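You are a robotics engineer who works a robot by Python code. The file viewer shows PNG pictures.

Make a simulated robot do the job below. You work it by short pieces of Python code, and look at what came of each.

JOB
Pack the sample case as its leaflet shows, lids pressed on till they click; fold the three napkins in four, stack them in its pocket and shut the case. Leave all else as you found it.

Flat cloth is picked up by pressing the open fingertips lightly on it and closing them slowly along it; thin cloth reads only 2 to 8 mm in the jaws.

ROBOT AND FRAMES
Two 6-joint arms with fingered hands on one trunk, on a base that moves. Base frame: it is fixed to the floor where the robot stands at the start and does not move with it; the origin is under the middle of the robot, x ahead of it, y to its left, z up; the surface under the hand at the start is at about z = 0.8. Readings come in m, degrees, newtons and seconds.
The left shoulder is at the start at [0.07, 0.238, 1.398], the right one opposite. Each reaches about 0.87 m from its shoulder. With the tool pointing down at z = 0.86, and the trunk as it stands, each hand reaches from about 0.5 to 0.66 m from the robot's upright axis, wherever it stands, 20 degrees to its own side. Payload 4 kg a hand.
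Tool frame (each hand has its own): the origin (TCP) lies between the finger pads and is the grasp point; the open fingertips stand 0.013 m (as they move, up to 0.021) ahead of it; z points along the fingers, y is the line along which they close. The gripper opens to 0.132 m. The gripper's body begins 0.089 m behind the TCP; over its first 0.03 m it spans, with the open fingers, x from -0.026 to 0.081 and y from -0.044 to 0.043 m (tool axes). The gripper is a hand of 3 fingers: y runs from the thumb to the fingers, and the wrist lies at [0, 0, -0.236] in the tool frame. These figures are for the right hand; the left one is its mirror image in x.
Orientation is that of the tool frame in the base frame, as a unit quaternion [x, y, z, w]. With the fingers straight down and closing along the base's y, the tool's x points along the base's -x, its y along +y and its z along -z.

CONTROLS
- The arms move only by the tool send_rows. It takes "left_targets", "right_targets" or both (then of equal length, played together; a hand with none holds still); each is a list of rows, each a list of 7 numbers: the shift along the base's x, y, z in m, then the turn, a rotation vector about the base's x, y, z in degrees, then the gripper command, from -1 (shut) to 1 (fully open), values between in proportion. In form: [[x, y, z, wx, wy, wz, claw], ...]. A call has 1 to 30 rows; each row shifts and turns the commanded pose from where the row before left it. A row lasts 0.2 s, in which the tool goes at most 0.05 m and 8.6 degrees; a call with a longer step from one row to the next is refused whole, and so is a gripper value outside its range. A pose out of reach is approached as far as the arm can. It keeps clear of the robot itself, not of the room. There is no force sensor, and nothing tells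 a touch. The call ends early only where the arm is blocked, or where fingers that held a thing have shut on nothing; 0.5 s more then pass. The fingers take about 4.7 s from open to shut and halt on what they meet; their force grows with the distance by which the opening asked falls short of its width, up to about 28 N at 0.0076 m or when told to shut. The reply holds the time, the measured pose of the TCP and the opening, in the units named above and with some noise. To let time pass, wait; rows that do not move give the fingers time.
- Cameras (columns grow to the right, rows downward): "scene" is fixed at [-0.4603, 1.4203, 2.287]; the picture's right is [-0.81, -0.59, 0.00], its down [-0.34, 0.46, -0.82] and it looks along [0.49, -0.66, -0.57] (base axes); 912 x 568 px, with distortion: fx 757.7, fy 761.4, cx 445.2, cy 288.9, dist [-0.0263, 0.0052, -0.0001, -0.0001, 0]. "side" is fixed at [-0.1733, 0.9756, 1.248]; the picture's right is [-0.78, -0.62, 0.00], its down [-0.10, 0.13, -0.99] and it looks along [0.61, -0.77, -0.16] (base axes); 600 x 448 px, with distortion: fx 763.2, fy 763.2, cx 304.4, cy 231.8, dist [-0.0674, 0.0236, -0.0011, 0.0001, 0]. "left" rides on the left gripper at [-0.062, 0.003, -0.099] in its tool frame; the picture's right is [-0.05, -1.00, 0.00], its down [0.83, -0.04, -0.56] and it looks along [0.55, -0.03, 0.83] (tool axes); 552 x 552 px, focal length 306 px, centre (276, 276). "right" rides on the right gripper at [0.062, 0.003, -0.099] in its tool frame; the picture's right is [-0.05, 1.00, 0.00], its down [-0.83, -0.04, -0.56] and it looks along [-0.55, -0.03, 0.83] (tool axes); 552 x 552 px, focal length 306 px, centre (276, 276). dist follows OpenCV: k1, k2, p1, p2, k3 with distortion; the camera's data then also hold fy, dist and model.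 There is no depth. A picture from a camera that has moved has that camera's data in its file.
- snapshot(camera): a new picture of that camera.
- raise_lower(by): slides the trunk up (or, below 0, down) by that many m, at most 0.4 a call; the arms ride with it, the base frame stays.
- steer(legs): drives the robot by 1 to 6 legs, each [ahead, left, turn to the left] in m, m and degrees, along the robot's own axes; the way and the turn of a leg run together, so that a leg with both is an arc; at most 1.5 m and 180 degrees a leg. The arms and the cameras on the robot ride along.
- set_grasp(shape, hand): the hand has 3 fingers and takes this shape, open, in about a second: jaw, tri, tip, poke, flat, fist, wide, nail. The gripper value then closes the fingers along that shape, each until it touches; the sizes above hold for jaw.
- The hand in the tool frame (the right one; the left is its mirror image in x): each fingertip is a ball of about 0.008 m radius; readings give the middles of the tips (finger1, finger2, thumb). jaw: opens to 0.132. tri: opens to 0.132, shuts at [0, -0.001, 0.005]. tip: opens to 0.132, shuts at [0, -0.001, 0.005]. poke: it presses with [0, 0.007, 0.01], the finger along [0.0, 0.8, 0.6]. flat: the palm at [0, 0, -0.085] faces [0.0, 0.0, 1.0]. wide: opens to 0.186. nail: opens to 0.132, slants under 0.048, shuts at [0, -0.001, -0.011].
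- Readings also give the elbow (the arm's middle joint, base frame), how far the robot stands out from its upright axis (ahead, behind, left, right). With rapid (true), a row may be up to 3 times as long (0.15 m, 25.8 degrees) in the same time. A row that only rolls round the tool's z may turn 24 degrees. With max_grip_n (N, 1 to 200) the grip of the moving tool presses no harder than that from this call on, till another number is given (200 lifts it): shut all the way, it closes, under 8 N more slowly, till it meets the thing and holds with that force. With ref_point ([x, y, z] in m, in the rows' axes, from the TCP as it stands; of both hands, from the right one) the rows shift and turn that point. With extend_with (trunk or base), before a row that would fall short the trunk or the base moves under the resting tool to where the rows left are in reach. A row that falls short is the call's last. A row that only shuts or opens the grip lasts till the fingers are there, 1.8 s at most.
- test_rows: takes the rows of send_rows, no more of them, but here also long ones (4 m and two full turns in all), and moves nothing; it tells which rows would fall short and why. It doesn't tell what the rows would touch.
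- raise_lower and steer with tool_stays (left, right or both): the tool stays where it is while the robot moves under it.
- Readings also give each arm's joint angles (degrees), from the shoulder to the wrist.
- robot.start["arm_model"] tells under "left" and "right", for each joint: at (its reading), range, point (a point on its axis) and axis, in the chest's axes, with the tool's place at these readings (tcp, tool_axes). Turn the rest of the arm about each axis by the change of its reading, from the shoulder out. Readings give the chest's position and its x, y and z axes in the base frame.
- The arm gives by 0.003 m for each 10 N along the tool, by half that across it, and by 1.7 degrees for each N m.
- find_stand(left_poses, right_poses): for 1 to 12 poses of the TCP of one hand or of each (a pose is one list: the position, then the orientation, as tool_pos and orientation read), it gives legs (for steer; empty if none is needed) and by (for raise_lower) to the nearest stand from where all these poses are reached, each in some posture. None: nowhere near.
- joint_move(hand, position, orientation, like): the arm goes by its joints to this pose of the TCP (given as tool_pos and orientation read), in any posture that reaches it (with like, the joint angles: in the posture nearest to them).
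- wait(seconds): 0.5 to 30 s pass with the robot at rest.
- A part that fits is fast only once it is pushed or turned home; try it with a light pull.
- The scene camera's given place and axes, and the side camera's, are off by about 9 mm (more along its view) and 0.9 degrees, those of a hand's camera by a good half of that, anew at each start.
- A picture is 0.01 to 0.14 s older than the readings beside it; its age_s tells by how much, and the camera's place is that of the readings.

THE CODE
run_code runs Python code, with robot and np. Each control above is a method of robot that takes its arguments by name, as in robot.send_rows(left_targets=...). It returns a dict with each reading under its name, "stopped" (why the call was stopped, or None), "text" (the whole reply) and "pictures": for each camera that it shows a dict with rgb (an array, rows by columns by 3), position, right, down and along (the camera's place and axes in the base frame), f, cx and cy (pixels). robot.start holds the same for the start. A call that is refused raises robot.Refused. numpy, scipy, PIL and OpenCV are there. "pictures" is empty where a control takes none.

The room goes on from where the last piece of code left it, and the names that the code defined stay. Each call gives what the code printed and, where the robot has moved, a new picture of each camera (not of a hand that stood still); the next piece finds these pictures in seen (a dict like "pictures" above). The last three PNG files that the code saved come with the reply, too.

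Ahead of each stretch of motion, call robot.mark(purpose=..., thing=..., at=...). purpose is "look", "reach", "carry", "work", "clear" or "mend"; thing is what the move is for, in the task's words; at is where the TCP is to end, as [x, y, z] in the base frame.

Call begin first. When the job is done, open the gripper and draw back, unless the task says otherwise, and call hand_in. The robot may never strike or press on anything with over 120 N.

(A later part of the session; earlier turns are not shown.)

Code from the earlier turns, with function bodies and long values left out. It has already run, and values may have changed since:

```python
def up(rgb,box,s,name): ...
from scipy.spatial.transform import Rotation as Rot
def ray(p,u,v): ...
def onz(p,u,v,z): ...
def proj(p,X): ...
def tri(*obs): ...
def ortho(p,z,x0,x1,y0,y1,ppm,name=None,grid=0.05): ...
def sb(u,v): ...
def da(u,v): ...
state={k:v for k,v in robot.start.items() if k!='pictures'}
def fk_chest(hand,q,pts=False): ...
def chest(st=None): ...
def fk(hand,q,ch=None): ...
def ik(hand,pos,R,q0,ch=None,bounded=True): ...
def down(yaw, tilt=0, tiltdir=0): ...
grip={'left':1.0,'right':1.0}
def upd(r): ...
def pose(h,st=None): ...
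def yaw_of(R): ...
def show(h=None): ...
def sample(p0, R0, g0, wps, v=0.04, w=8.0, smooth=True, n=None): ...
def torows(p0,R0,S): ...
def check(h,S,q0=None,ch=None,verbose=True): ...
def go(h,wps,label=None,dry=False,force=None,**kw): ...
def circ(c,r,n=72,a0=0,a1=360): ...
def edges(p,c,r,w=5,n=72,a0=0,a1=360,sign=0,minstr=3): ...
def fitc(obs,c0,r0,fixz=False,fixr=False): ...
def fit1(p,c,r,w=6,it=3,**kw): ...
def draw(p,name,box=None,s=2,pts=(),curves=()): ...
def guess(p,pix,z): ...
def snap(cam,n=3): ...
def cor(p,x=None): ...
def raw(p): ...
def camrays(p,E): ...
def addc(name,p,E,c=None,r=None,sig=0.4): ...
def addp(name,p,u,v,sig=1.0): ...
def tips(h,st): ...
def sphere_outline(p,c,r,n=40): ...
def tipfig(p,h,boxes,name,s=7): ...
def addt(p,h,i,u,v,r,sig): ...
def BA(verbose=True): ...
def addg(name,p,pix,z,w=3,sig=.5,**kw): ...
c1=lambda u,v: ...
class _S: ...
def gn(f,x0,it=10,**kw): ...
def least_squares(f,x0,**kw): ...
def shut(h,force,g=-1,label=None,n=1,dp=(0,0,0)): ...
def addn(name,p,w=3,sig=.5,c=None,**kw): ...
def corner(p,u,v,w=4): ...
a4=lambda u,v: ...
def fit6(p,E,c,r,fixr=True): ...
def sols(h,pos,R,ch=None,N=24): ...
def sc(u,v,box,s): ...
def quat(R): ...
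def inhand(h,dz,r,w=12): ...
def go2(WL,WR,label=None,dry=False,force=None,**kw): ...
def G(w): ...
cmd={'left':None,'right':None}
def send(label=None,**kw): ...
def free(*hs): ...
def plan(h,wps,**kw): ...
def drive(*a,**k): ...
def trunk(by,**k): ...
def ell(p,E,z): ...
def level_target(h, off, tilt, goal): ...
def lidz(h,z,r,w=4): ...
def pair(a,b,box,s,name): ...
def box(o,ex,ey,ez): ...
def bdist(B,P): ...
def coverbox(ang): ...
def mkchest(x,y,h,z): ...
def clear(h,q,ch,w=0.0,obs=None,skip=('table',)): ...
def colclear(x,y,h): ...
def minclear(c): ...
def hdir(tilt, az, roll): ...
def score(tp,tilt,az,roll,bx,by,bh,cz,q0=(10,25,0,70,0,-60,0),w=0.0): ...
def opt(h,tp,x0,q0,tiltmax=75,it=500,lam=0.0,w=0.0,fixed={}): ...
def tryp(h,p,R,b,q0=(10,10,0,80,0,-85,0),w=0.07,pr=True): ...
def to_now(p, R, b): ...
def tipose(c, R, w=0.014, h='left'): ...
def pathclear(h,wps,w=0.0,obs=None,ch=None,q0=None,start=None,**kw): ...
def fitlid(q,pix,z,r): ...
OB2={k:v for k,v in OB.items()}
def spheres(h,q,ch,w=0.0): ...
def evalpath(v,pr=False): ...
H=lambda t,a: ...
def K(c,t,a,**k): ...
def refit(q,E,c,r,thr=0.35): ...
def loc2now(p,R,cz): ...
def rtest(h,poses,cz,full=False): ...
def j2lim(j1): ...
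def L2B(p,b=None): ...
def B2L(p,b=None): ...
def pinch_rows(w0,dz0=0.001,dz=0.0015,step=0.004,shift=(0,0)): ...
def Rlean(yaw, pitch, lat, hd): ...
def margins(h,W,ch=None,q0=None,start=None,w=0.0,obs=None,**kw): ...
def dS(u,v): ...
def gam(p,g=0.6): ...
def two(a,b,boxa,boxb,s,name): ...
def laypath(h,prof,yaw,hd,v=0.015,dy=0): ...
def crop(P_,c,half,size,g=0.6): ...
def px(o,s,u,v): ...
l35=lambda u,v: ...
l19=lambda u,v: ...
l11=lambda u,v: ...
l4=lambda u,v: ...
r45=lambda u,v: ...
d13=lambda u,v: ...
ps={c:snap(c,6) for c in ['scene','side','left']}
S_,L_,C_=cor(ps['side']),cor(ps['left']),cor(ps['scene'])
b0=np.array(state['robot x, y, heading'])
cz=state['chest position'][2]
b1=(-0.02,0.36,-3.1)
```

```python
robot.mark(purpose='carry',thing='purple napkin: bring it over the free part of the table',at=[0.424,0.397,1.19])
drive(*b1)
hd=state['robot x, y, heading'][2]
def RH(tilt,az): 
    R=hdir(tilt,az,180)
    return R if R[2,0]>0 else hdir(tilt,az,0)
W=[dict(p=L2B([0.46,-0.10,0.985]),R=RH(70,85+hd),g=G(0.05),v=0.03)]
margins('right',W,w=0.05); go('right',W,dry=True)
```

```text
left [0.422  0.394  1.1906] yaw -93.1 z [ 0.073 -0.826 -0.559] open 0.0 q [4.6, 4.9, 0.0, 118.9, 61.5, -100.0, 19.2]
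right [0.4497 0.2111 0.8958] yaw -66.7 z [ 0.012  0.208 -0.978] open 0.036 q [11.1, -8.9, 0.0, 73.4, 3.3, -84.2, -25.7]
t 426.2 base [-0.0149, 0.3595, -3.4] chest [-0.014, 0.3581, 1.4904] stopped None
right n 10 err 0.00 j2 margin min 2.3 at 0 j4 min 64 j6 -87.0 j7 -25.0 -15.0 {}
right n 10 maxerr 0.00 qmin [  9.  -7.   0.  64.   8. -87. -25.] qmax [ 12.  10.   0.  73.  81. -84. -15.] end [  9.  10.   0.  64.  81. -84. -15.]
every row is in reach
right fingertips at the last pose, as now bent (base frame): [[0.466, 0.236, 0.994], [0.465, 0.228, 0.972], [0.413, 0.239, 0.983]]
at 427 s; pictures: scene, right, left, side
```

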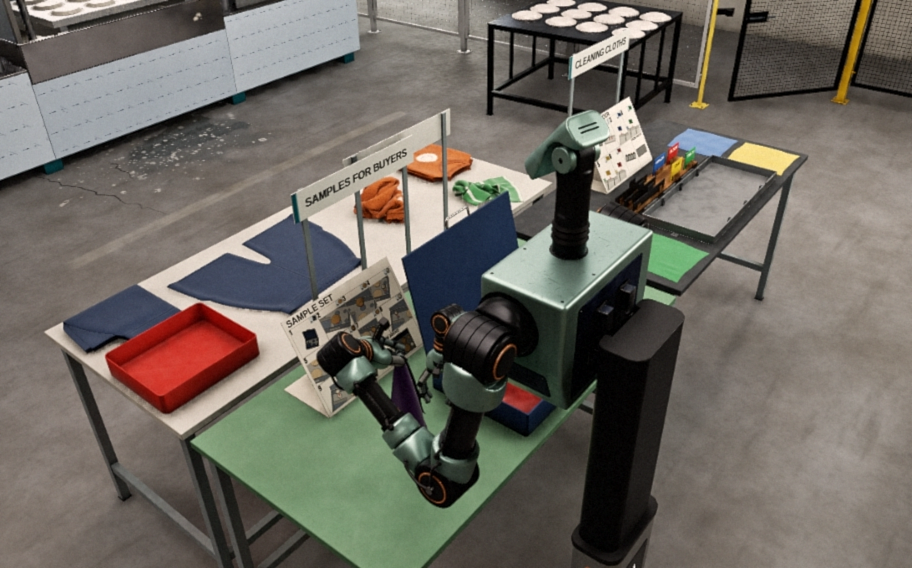

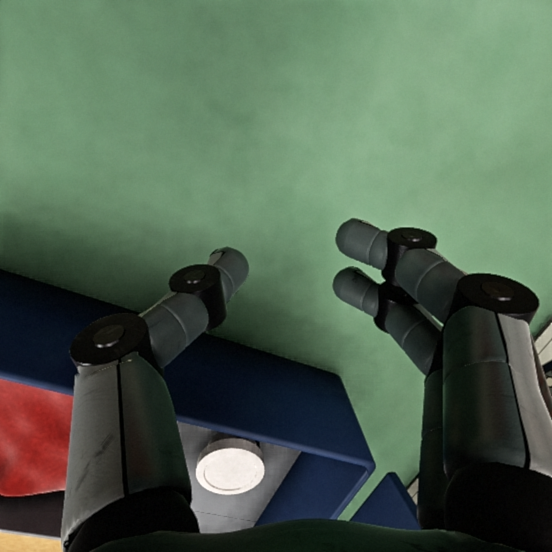

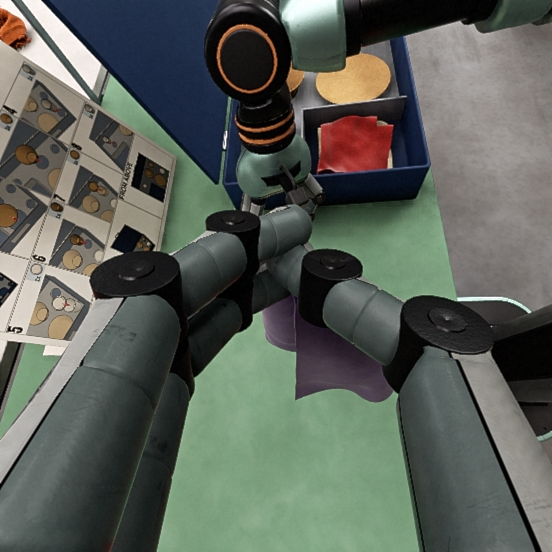

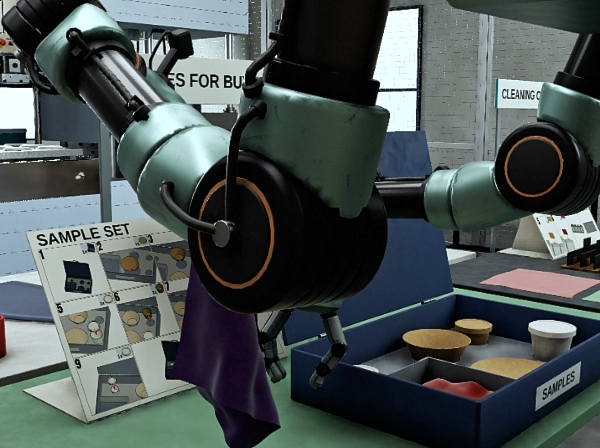

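```python
robot.mark(purpose='reach',thing='purple napkin: its second corner',at=W[-1]['p'].round(3).tolist())
go('right',W)
ps={c:snap(c,5) for c in ['scene','side','left','right']}
draw(gam(cor(ps['right']),0.5),'a.png',None,2)
draw(gam(cor(ps['side']),0.45),'b.png',(130,250,330,448),5)
draw(gam(cor(ps['left']),0.6),'c.png',(200,150,420,420),4)
```

```text
right [0.4391 0.2315 0.9843] yaw -98.4 z [ 0.138  0.93  -0.341] open 0.0496 q [8.2, 10.0, 0.0, 65.2, 81.4, -83.6, -15.2]
t 429.6 base [-0.0147, 0.3595, -3.4] chest [-0.012, 0.3565, 1.4904] stopped None
  off [ 0.0007 -0.0009 -0.0007]
at 432 s; pictures: scene, right, side, a.png, b.png, c.png
```

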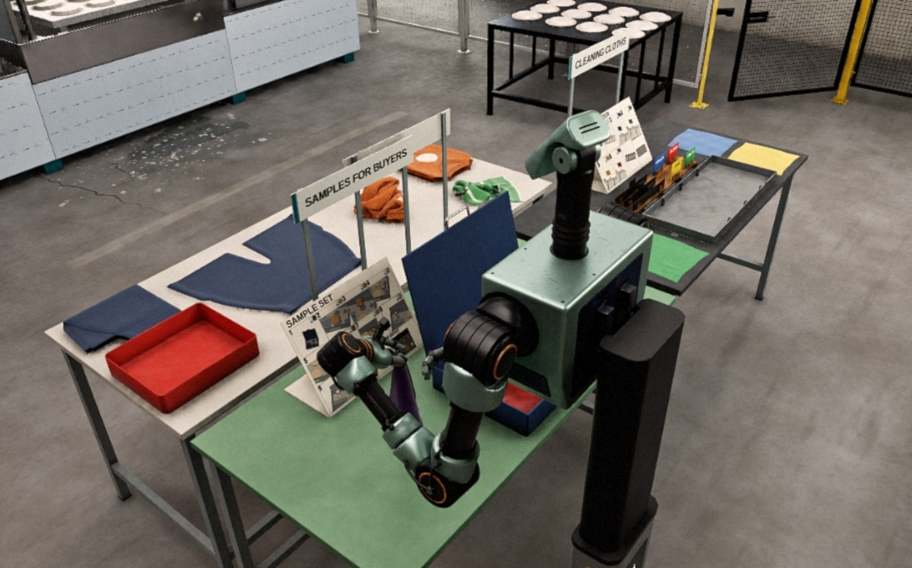

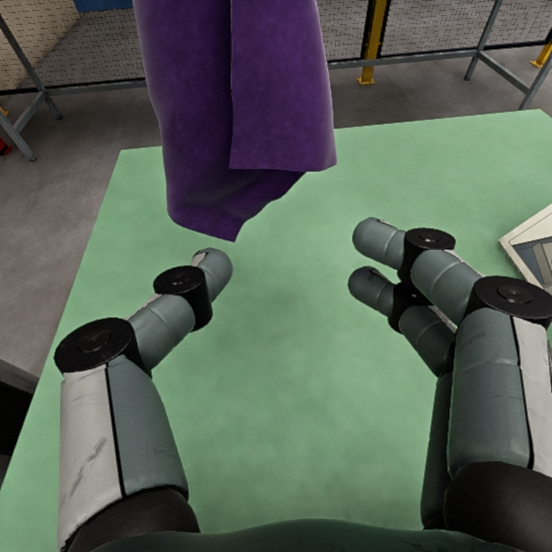

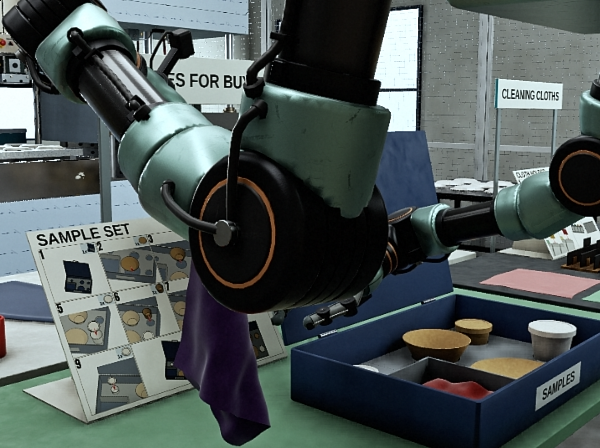

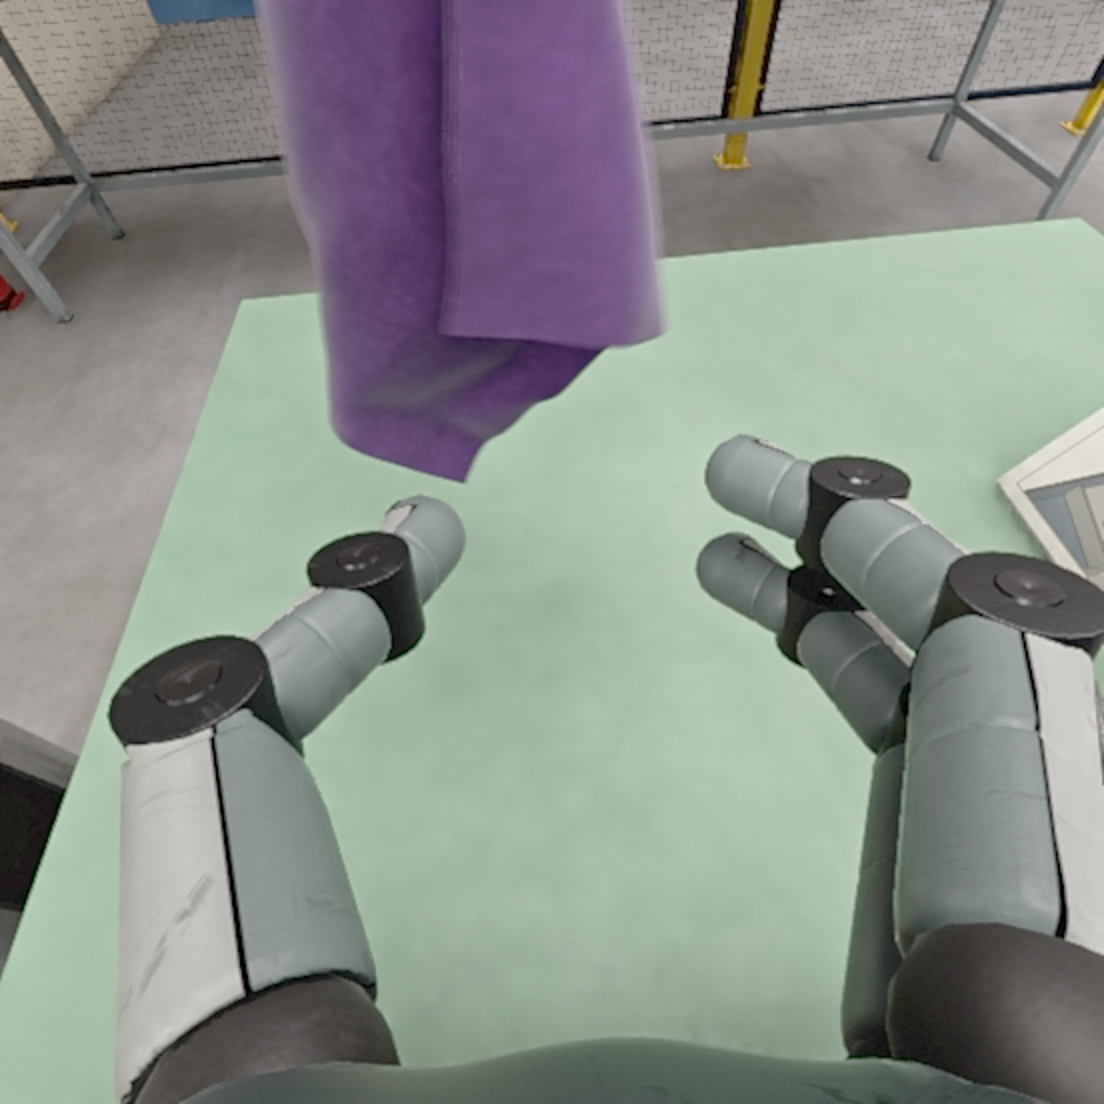

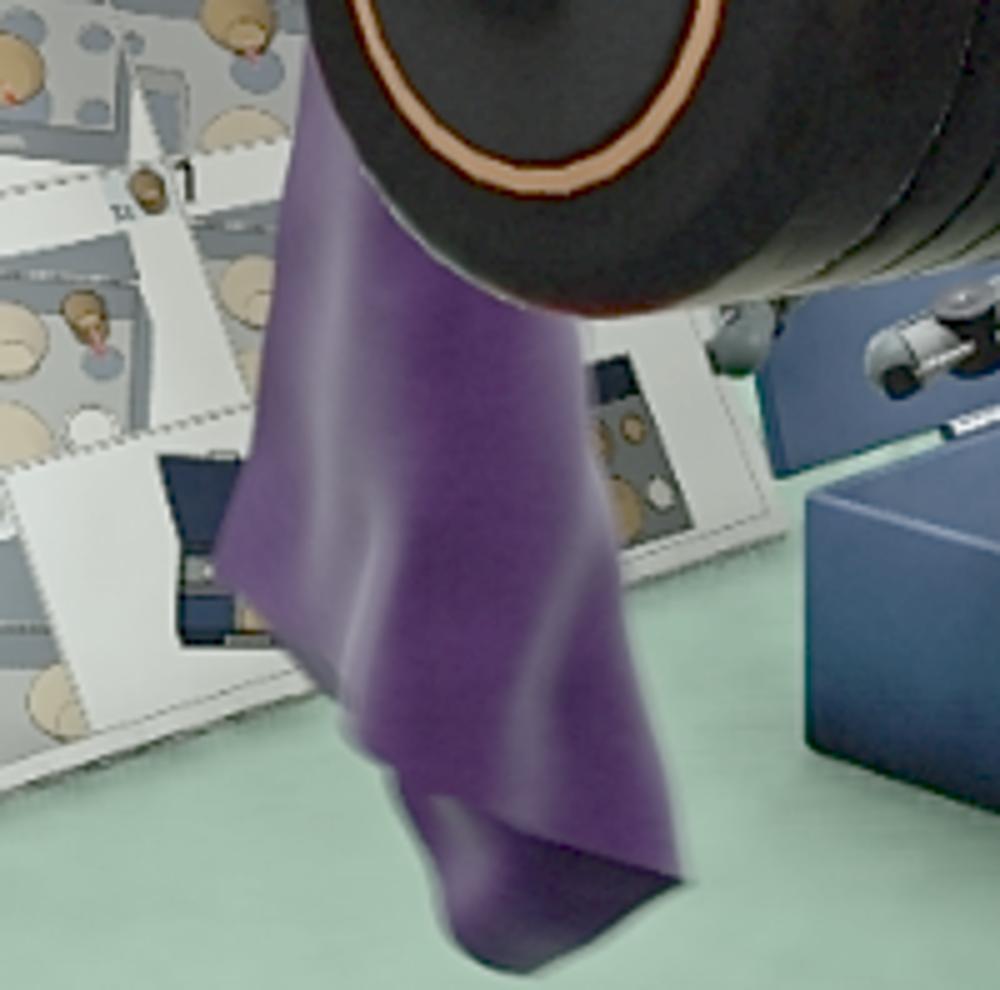

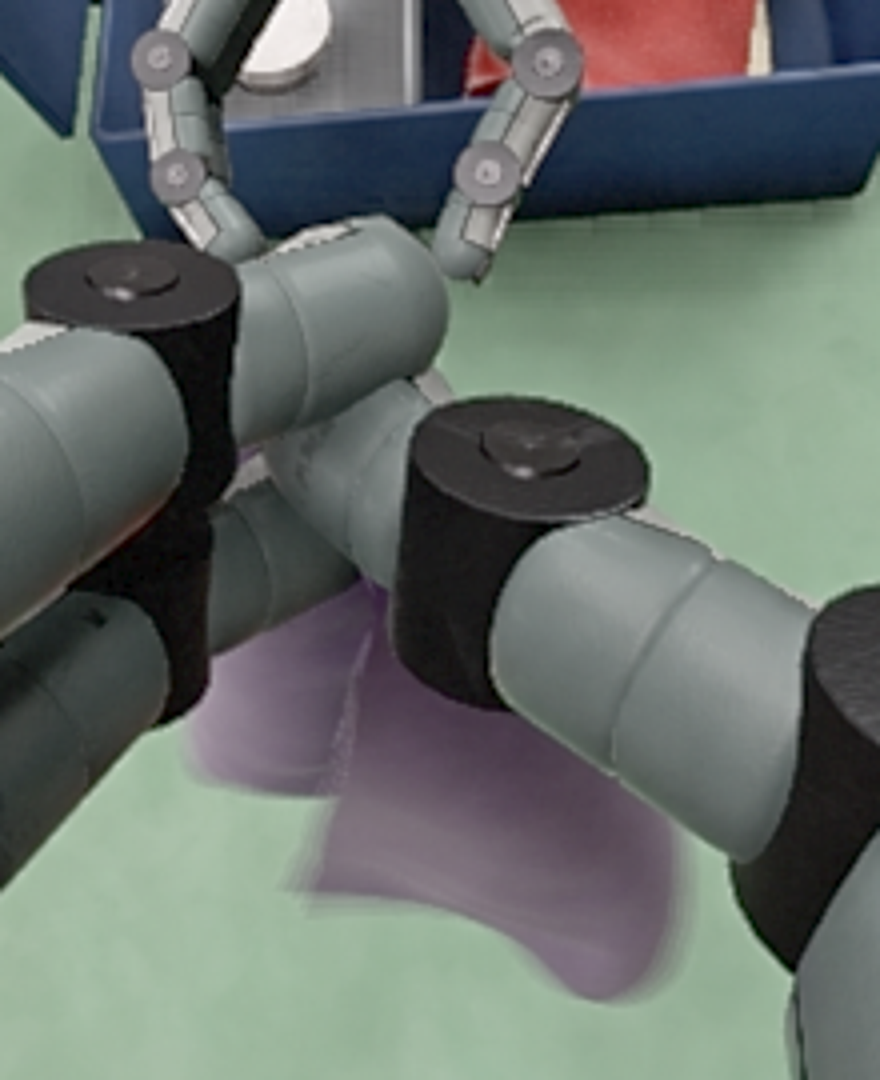

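```python
upd(robot.wait(seconds=3))
def pmask(rgb):
    r,g,b=[rgb[...,i].astype(int) for i in range(3)]; return (b>g+12)&(r>g+5)
for i in range(8):
    p=robot.snapshot(camera='right')['pictures']['right']; m=pmask(p['rgb'])
    print([ (int(np.where(m[v])[0].min()),int(np.where(m[v])[0].max())) for v in (60,150,200)], np.where(m[:, 200:260].any(1))[0].max())
ps={c:snap(c,3) for c in ['scene','side','left','right']}
draw(gam(cor(ps['right']),0.5),'a.png',(100,0,400,300),3.5)
draw(gam(cor(ps['side']),0.45),'b.png',(130,250,330,448),5)
draw(gam(cor(ps['left']),0.6),'c.png',(200,250,420,420),4)
```

```text
[(141, 321), (164, 330), (169, 266)] 237
[(140, 320), (163, 328), (168, 264)] 237
[(140, 320), (163, 328), (168, 264)] 237
[(139, 320), (163, 329), (168, 265)] 237
[(140, 320), (163, 329), (168, 264)] 237
[(139, 320), (163, 329), (168, 264)] 237
[(140, 320), (163, 328), (169, 264)] 237
[(140, 320), (163, 328), (168, 264)] 237
at 435 s; pictures: scene, side, a.png, b.png, c.png
```

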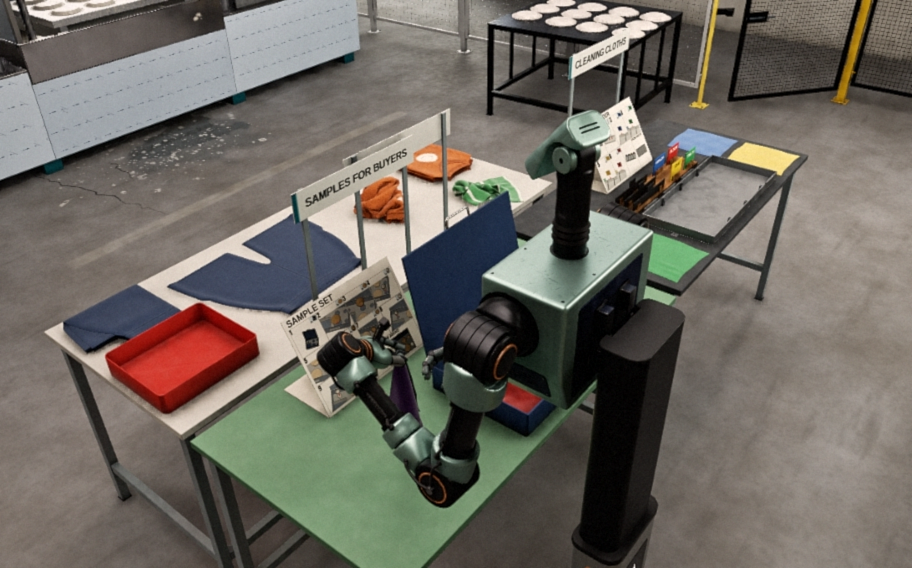

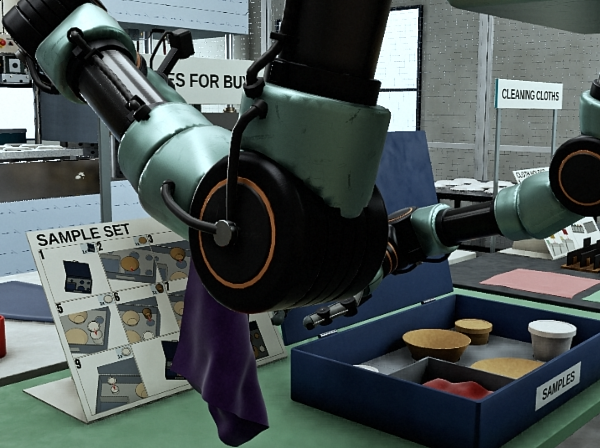

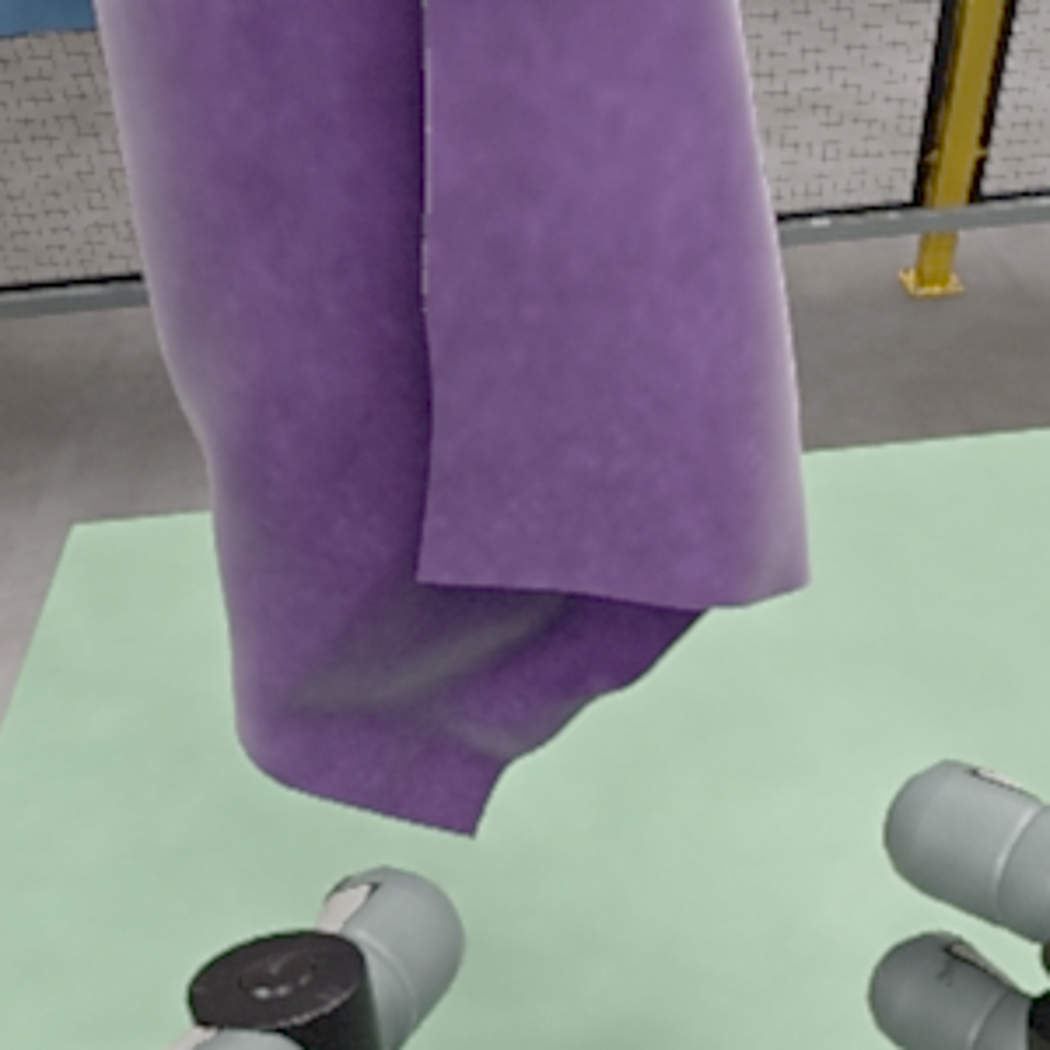

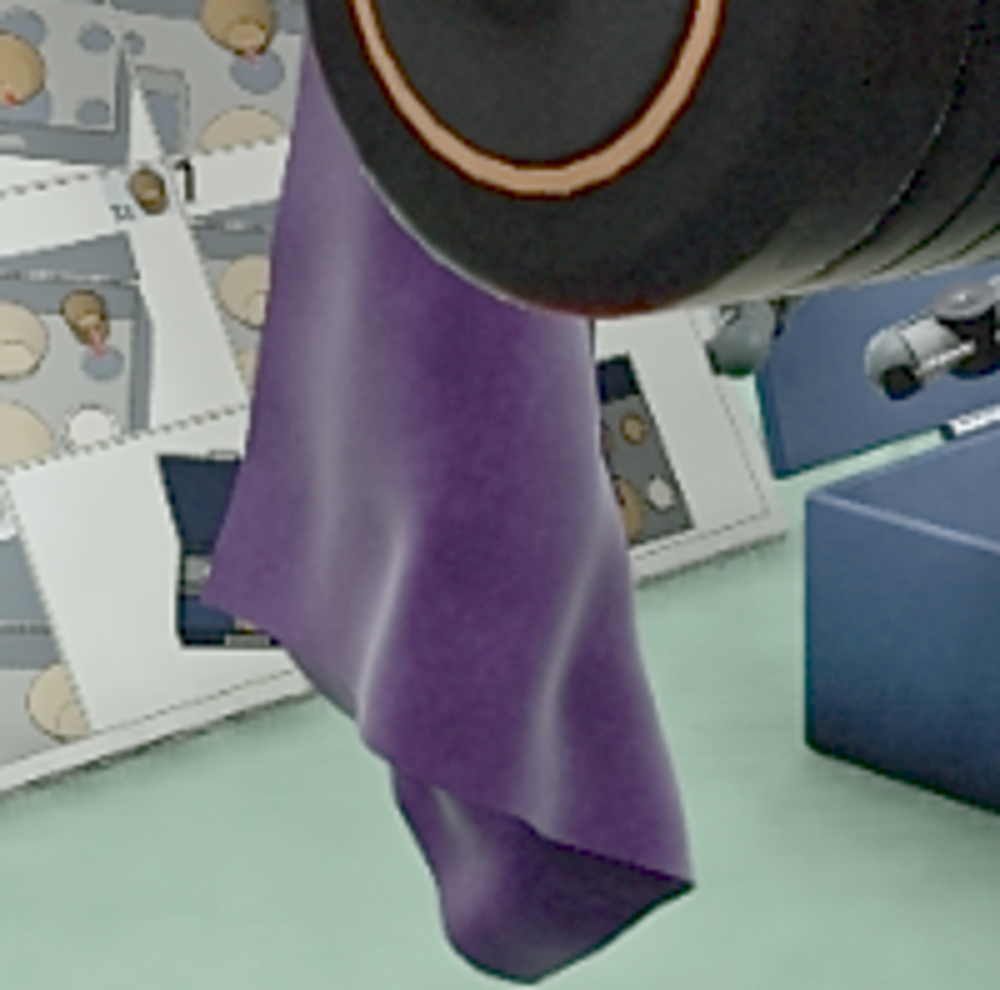

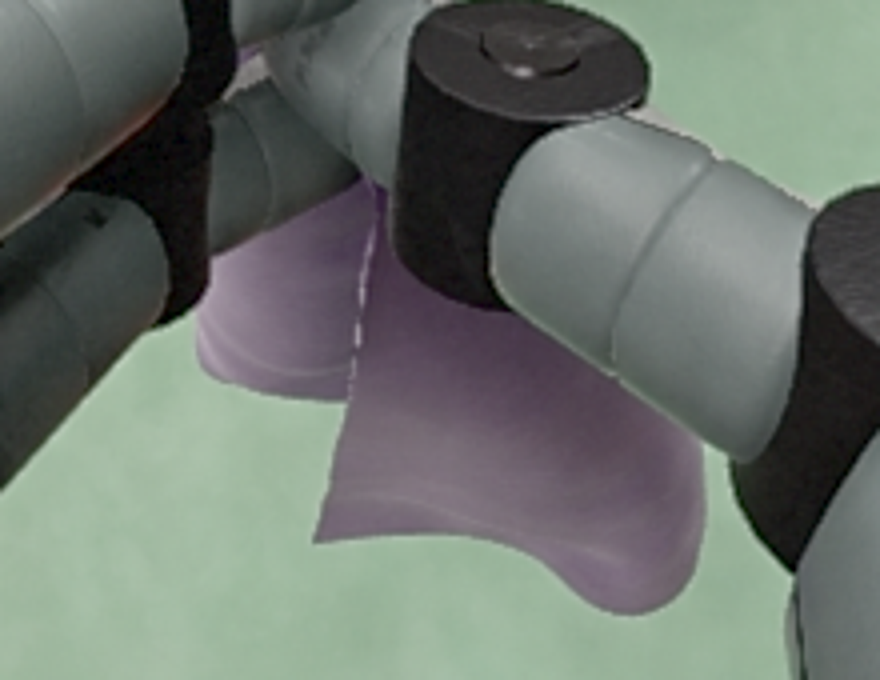

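```python
S_,L_,R_=cor(ps['side']),cor(ps['left']),cor(ps['right'])
Cp=pose('left')[0]+pose('left')[1]@[0.004,-0.002,0.005]; print('C',Cp)
f=lambda u,v:(100+u/3.5,v/3.5)
B_=tri((S_,130+202/5,250+598/5),(L_,200+315/4,250+543/4)); print('B',B_,np.linalg.norm(B_[0]-Cp))
D_=tri((S_,130+530/5,250+982/5),(R_,*f(475,836))); print('D?',D_,np.linalg.norm(D_[0]-Cp))
D_=tri((S_,130+692/5,250+885/5),(R_,*f(475,836))); print('D2?',D_,np.linalg.norm(D_[0]-Cp))
def onsph(p,u,v,c,r):
    d=ray(p,u,v); o=np.array(p['position'])-c; b=d@o; disc=b*b-(o@o-r*r)
    return [np.array(p['position'])+d*(-b+s*np.sqrt(disc)) for s in(-1,1)] if disc>0 else None
for L in (0.225,0.235,0.245,0.255):
    print(L,[onsph(R_,*f(*uv),Cp,np.hypot(L,s))[1].round(3) for uv,s in (((417,581),0),((570,594),0.025),((720,607),0.05),((808,583),0.075))])
print(R_['position'])
```

```text
C [0.423  0.3908 1.1838]
B (array([0.4601, 0.4257, 0.9578]), [array([0.4, 0. ]), array([-0.3,  0.3])]) 0.23159423887731193
D? (array([0.4094, 0.3745, 0.8619]), [array([-0., -0.]), array([-0.,  0.])]) 0.3225403328123857
D2? (array([0.4015, 0.3432, 0.8833]), [array([-9.5, -4.5]), array([-9.6, 10.2])]) 0.30495666643897795
0.225 [array([0.411, 0.345, 0.964]), array([0.439, 0.332, 0.966]), array([0.464, 0.317, 0.969]), array([0.484, 0.329, 0.963])]
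0.235 [array([0.409, 0.366, 0.951]), array([0.441, 0.353, 0.951]), array([0.469, 0.338, 0.954]), array([0.49 , 0.347, 0.951])]
0.245 [array([0.408, 0.383, 0.939]), array([0.442, 0.371, 0.939]), array([0.474, 0.355, 0.942]), array([0.495, 0.362, 0.94 ])]
0.255 [array([0.407, 0.398, 0.929]), array([0.444, 0.386, 0.928]), array([0.477, 0.37 , 0.93 ]), array([0.5  , 0.376, 0.93 ])]
[0.4254 0.1585 1.0851]
at 435 s; pictures: none, as the robot has not moved
```

```python
pL,RL=cmd['left'] or pose('left')
Rz=lambda a:Rot.from_euler('z',a,degrees=True).as_matrix()
for a in (45,60,75):
    for tgt in([0.44,0.06,1.19],[0.48,0.07,1.20],[0.52,0.08,1.20]):
        W=[dict(p=L2B(tgt),R=Rz(a)@RL,n=14)]
        print(a,tgt,end=' '); qs=margins('left',W); print('   ',qs[-1].round())
```

```text
45 [0.44, 0.06, 1.19] left n 15 err 1.28 j2 margin min -13.7 at 14 j4 min 119 j6 -99.0 j7 20.0 29.0 {}
    [-18. -23.   0. 138.  22. -82.  27.]
45 [0.48, 0.07, 1.2] left n 15 err 0.10 j2 margin min -13.6 at 14 j4 min 119 j6 -99.0 j7 20.0 32.0 {}
    [-10. -23.   0. 134.  17. -83.  30.]
45 [0.52, 0.08, 1.2] left n 15 err 0.00 j2 margin min -5.5 at 14 j4 min 119 j6 -99.0 j7 20.0 37.0 {}
    [ -2. -15.   0. 127.  20. -81.  37.]
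60 [0.44, 0.06, 1.19] left n 15 err 4.40 j2 margin min -13.8 at 14 j4 min 120 j6 -99.0 j7 20.0 33.0 {}
    [-22. -23.   0. 139.  21. -74.  33.]
60 [0.48, 0.07, 1.2] left n 15 err 3.26 j2 margin min -13.7 at 14 j4 min 119 j6 -99.0 j7 20.0 37.0 {}
    [-13. -23.   0. 135.  15. -76.  37.]
60 [0.52, 0.08, 1.2] left n 15 err 1.90 j2 margin min -13.6 at 11 j4 min 119 j6 -99.0 j7 20.0 40.0 {}
    [ -6. -23.   0. 129.  10. -75.  40.]
75 [0.44, 0.06, 1.19] left n 15 err 7.64 j2 margin min -13.8 at 14 j4 min 120 j6 -98.0 j7 20.0 41.0 {}
    [-24. -23.   0. 139.  18. -68.  41.]
75 [0.48, 0.07, 1.2] left n 15 err 6.53 j2 margin min -13.7 at 12 j4 min 120 j6 -98.0 j7 21.0 46.0 {}
    [-15. -23.   0. 135.  12. -71.  46.]
75 [0.52, 0.08, 1.2] left n 15 err 5.18 j2 margin min -13.6 at 9 j4 min 119 j6 -98.0 j7 20.0 49.0 {}
    [ -7. -23.   0. 129.   6. -71.  49.]
at 435 s; pictures: none, as the robot has not moved
```

```python
hd=state['robot x, y, heading'][2]; bx,by=state['robot x, y, heading'][:2]
res=[]
qL0=state['left_joint angles']; qR0=state['right_joint angles']
for x in (0.50,0.56,0.62):
  for y in (0.06,0.10,0.14):
    for z in (1.19,1.28):
      C=L2B([x,y,z]); ch=chest()
      amax=None
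      for a in (30,45,60,75):
          q,e=ik('left',C,Rz(a)@RL,qL0,ch)
          if e<.05 and q[1]-j2lim(q[0])>1: amax=a
      azs=[]
      A=C+[0.01,-0.02,-0.225]
      for az in (90,75,60,45):
          q,e=ik('right',A,RH(78,az+hd),qR0,ch)
          c=clear('right',q,ch,0.04,OB2); cm=min(v[0] for k,v in c.items() if k!='table')
          if e<.05 and q[1]-j2lim(q[0])>1: azs.append((az,round(cm,3)))
      print(x,y,z,'left amax',amax,'right',azs)
```

```text
0.5 0.06 1.19 left amax 30 right [(75, 0.084)]
0.5 0.06 1.28 left amax None right [(90, 0.093), (75, 0.151)]
0.5 0.1 1.19 left amax 45 right []
0.5 0.1 1.28 left amax 30 right []
0.5 0.14 1.19 left amax 45 right []
0.5 0.14 1.28 left amax 45 right []
0.56 0.06 1.19 left amax 30 right [(60, 0.095)]
0.56 0.06 1.28 left amax 30 right [(90, 0.035), (75, 0.094)]
0.56 0.1 1.19 left amax 45 right []
0.56 0.1 1.28 left amax 45 right [(90, 0.059)]
0.56 0.14 1.19 left amax 60 right []
0.56 0.14 1.28 left amax 45 right []
0.62 0.06 1.19 left amax 30 right []
0.62 0.06 1.28 left amax 30 right [(75, 0.037), (60, 0.099)]
0.62 0.1 1.19 left amax 45 right []
0.62 0.1 1.28 left amax 45 right []
0.62 0.14 1.19 left amax 60 right []
0.62 0.14 1.28 left amax 60 right []
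at 435 s; pictures: none, as the robot has not moved
```

```python
R1=R_; L1=L_; pose1=pose('left'); 
def mj(h,p1,R1_,n,g=None):
    p0,R0=cmd[h] or pose(h); rv=Rot.from_matrix(R1_@R0.T).as_rotvec(); out=[]
    for i in range(1,n+1):
        t=i/n; s=10*t**3-15*t**4+6*t**5
        d=dict(p=p0+(np.array(p1)-p0)*s,R=Rot.from_rotvec(rv*s).as_matrix()@R0,n=1,v=0.05)
        if g is not None: d['g']=grip[h]+(g-grip[h])*s
        out.append(d)
    return out
a=33; C1=L2B([0.555,0.06,1.195])
A1=C1+Rz(a)@[-0.012,-0.034,-0.236]; print('A1',A1,B2L(A1))
Rr=RH(78,62+hd)
WL=mj('left',C1,Rz(a)@RL,14); WR=mj('right',A1-Rr[:,2]*0.075+[0,0,0.005],Rr,14,G(0.044))
margins('left',WL,smooth=False); margins('right',WR,smooth=False,w=0.05)
for az in (66,62,58,54):
  for tilt in (70,78,86):
    q,e=ik('right',A1+[0.015,0,0.017],RH(tilt,az+hd),qR0); print(az,tilt,q.round(),round(e,2),round(q[1]-j2lim(q[0]),1))
go2(WL,WR,dry=True,smooth=False)
```

```text
A1 [0.5513 0.3514 0.959 ] [0.5655 0.0255 0.959 ]
left n 14 err 0.00 j2 margin min 1.7 at 13 j4 min 115 j6 -100.0 j7 19.0 33.0 {}
right n 14 err 0.00 j2 margin min 10.0 at 13 j4 min 60 j6 -84.0 j7 -19.0 -15.0 {}
66 70 [ 21.  -6.   0.  47.  73. -57. -14.] 0.0 3.3
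66 78 [ 25.  -5.   0.  33.  89. -59. -30.] 0.0 6.2
66 86 [ 34.  -5.   0.  11. 104. -64. -48.] 0.76 9.4
62 70 [ 17.  -7.   0.  52.  72. -53. -11.] 0.0 2.3
62 78 [ 21.  -6.   0.  40.  89. -55. -27.] 0.0 3.6
62 86 [ 33.  -5.   0.  11. 108. -63. -50.] 0.17 8.5
58 70 [ 14.  -8.   0.  56.  71. -49.  -9.] 0.0 1.1
58 78 [ 17.  -7.   0.  45.  89. -51. -25.] 0.0 2.6
58 86 [ 25.  -6.   0.  26. 107. -58. -45.] 0.0 5.1
54 70 [ 12. -10.   0.  59.  70. -46.  -7.] 0.0 -0.1
54 78 [ 14.  -8.   0.  49.  89. -47. -25.] 0.0 1.4
54 86 [ 20.  -7.   0.  34. 107. -53. -43.] 0.0 2.5
left n 14 maxerr 0.00 qmin [   5.   -8.    0.  115.   32. -100.   19.] qmax [  8.   5.   0. 118.  61. -83.  33.] end [  8.  -8.   0. 115.  32. -83.  33.]
right n 14 maxerr 0.00 qmin [  7.   0.   0.  60.  81. -84. -19.] qmax [  9.  10.   0.  65.  89. -60. -15.] end [  8.   0.   0.  60.  89. -60. -19.]
every row is in reach
left fingertips at the last pose, as now bent (base frame): [[0.542, 0.377, 1.202], [0.542, 0.391, 1.182], [0.54, 0.384, 1.192]]
right fingertips at the last pose, as now bent (base frame): [[0.546, 0.277, 0.99], [0.543, 0.272, 0.967], [0.487, 0.309, 0.979]]
at 435 s; pictures: scene, side
```

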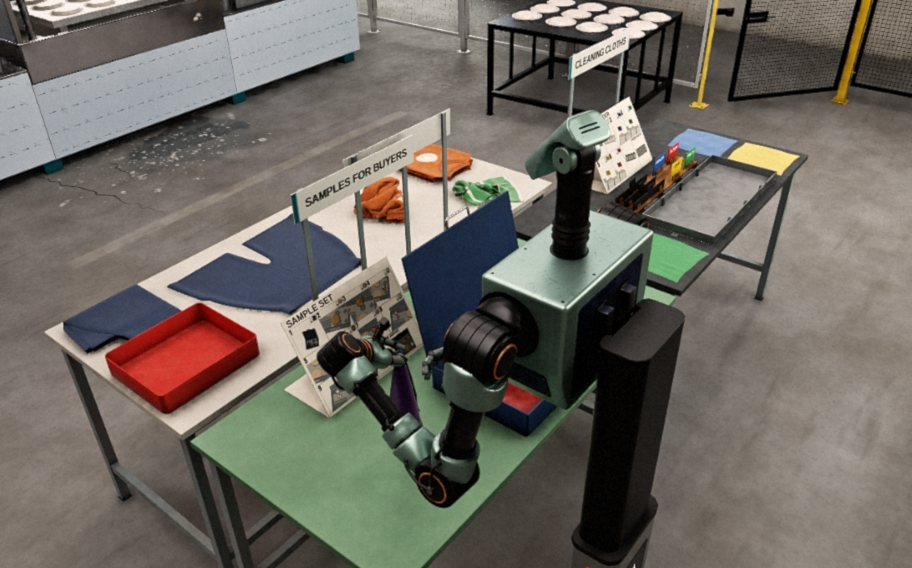

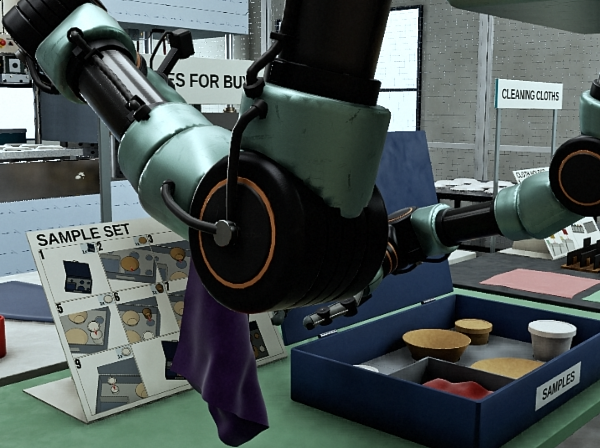

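```python
Rr=RH(78,59+hd)
WR=mj('right',A1-Rr[:,2]*0.078+[0,0,0.0],Rr,14,G(0.044))
robot.mark(purpose='reach',thing='purple napkin: its second corner',at=WR[-1]['p'].round(3).tolist())
go2(WL,WR,smooth=False)
upd(robot.wait(seconds=2))
for i in range(5):
    p=robot.snapshot(camera='right')['pictures']['right']; m=pmask(p['rgb'])
    print([ (int(np.where(m[v])[0].min()),int(np.where(m[v])[0].max())) for v in (60,150)])
ps={c:snap(c,3) for c in ['scene','side','left','right']}
draw(gam(cor(ps['right']),0.5),'a.png',None,2)
draw(gam(cor(ps['side']),0.45),'b.png',(60,250,260,448),5)
draw(gam(cor(ps['left']),0.6),'c.png',(150,200,420,420),4)
```

```text
left [0.5428 0.3865 1.1948] yaw -60.3 z [ 0.507 -0.653 -0.563] open 0.0 q [8.1, -7.8, 0.0, 115.4, 32.4, -83.7, 33.5]
right [0.5083 0.2868 0.9749] yaw -124.3 z [ 0.551  0.807 -0.213] open 0.0445 q [4.4, 0.0, 0.0, 63.3, 89.8, -56.8, -18.9]
t 439.1 base [-0.0147, 0.3595, -3.4] chest [-0.012, 0.3565, 1.4904] stopped None
  off [-0.0001  0.     -0.0002] [ 0.0001 -0.0017 -0.0003]
[(129, 348), (143, 354)]
[(129, 348), (142, 353)]
[(129, 347), (141, 353)]
[(128, 347), (140, 353)]
[(127, 347), (139, 353)]
at 443 s; pictures: scene, right, left, side, a.png, b.png, c.png
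```

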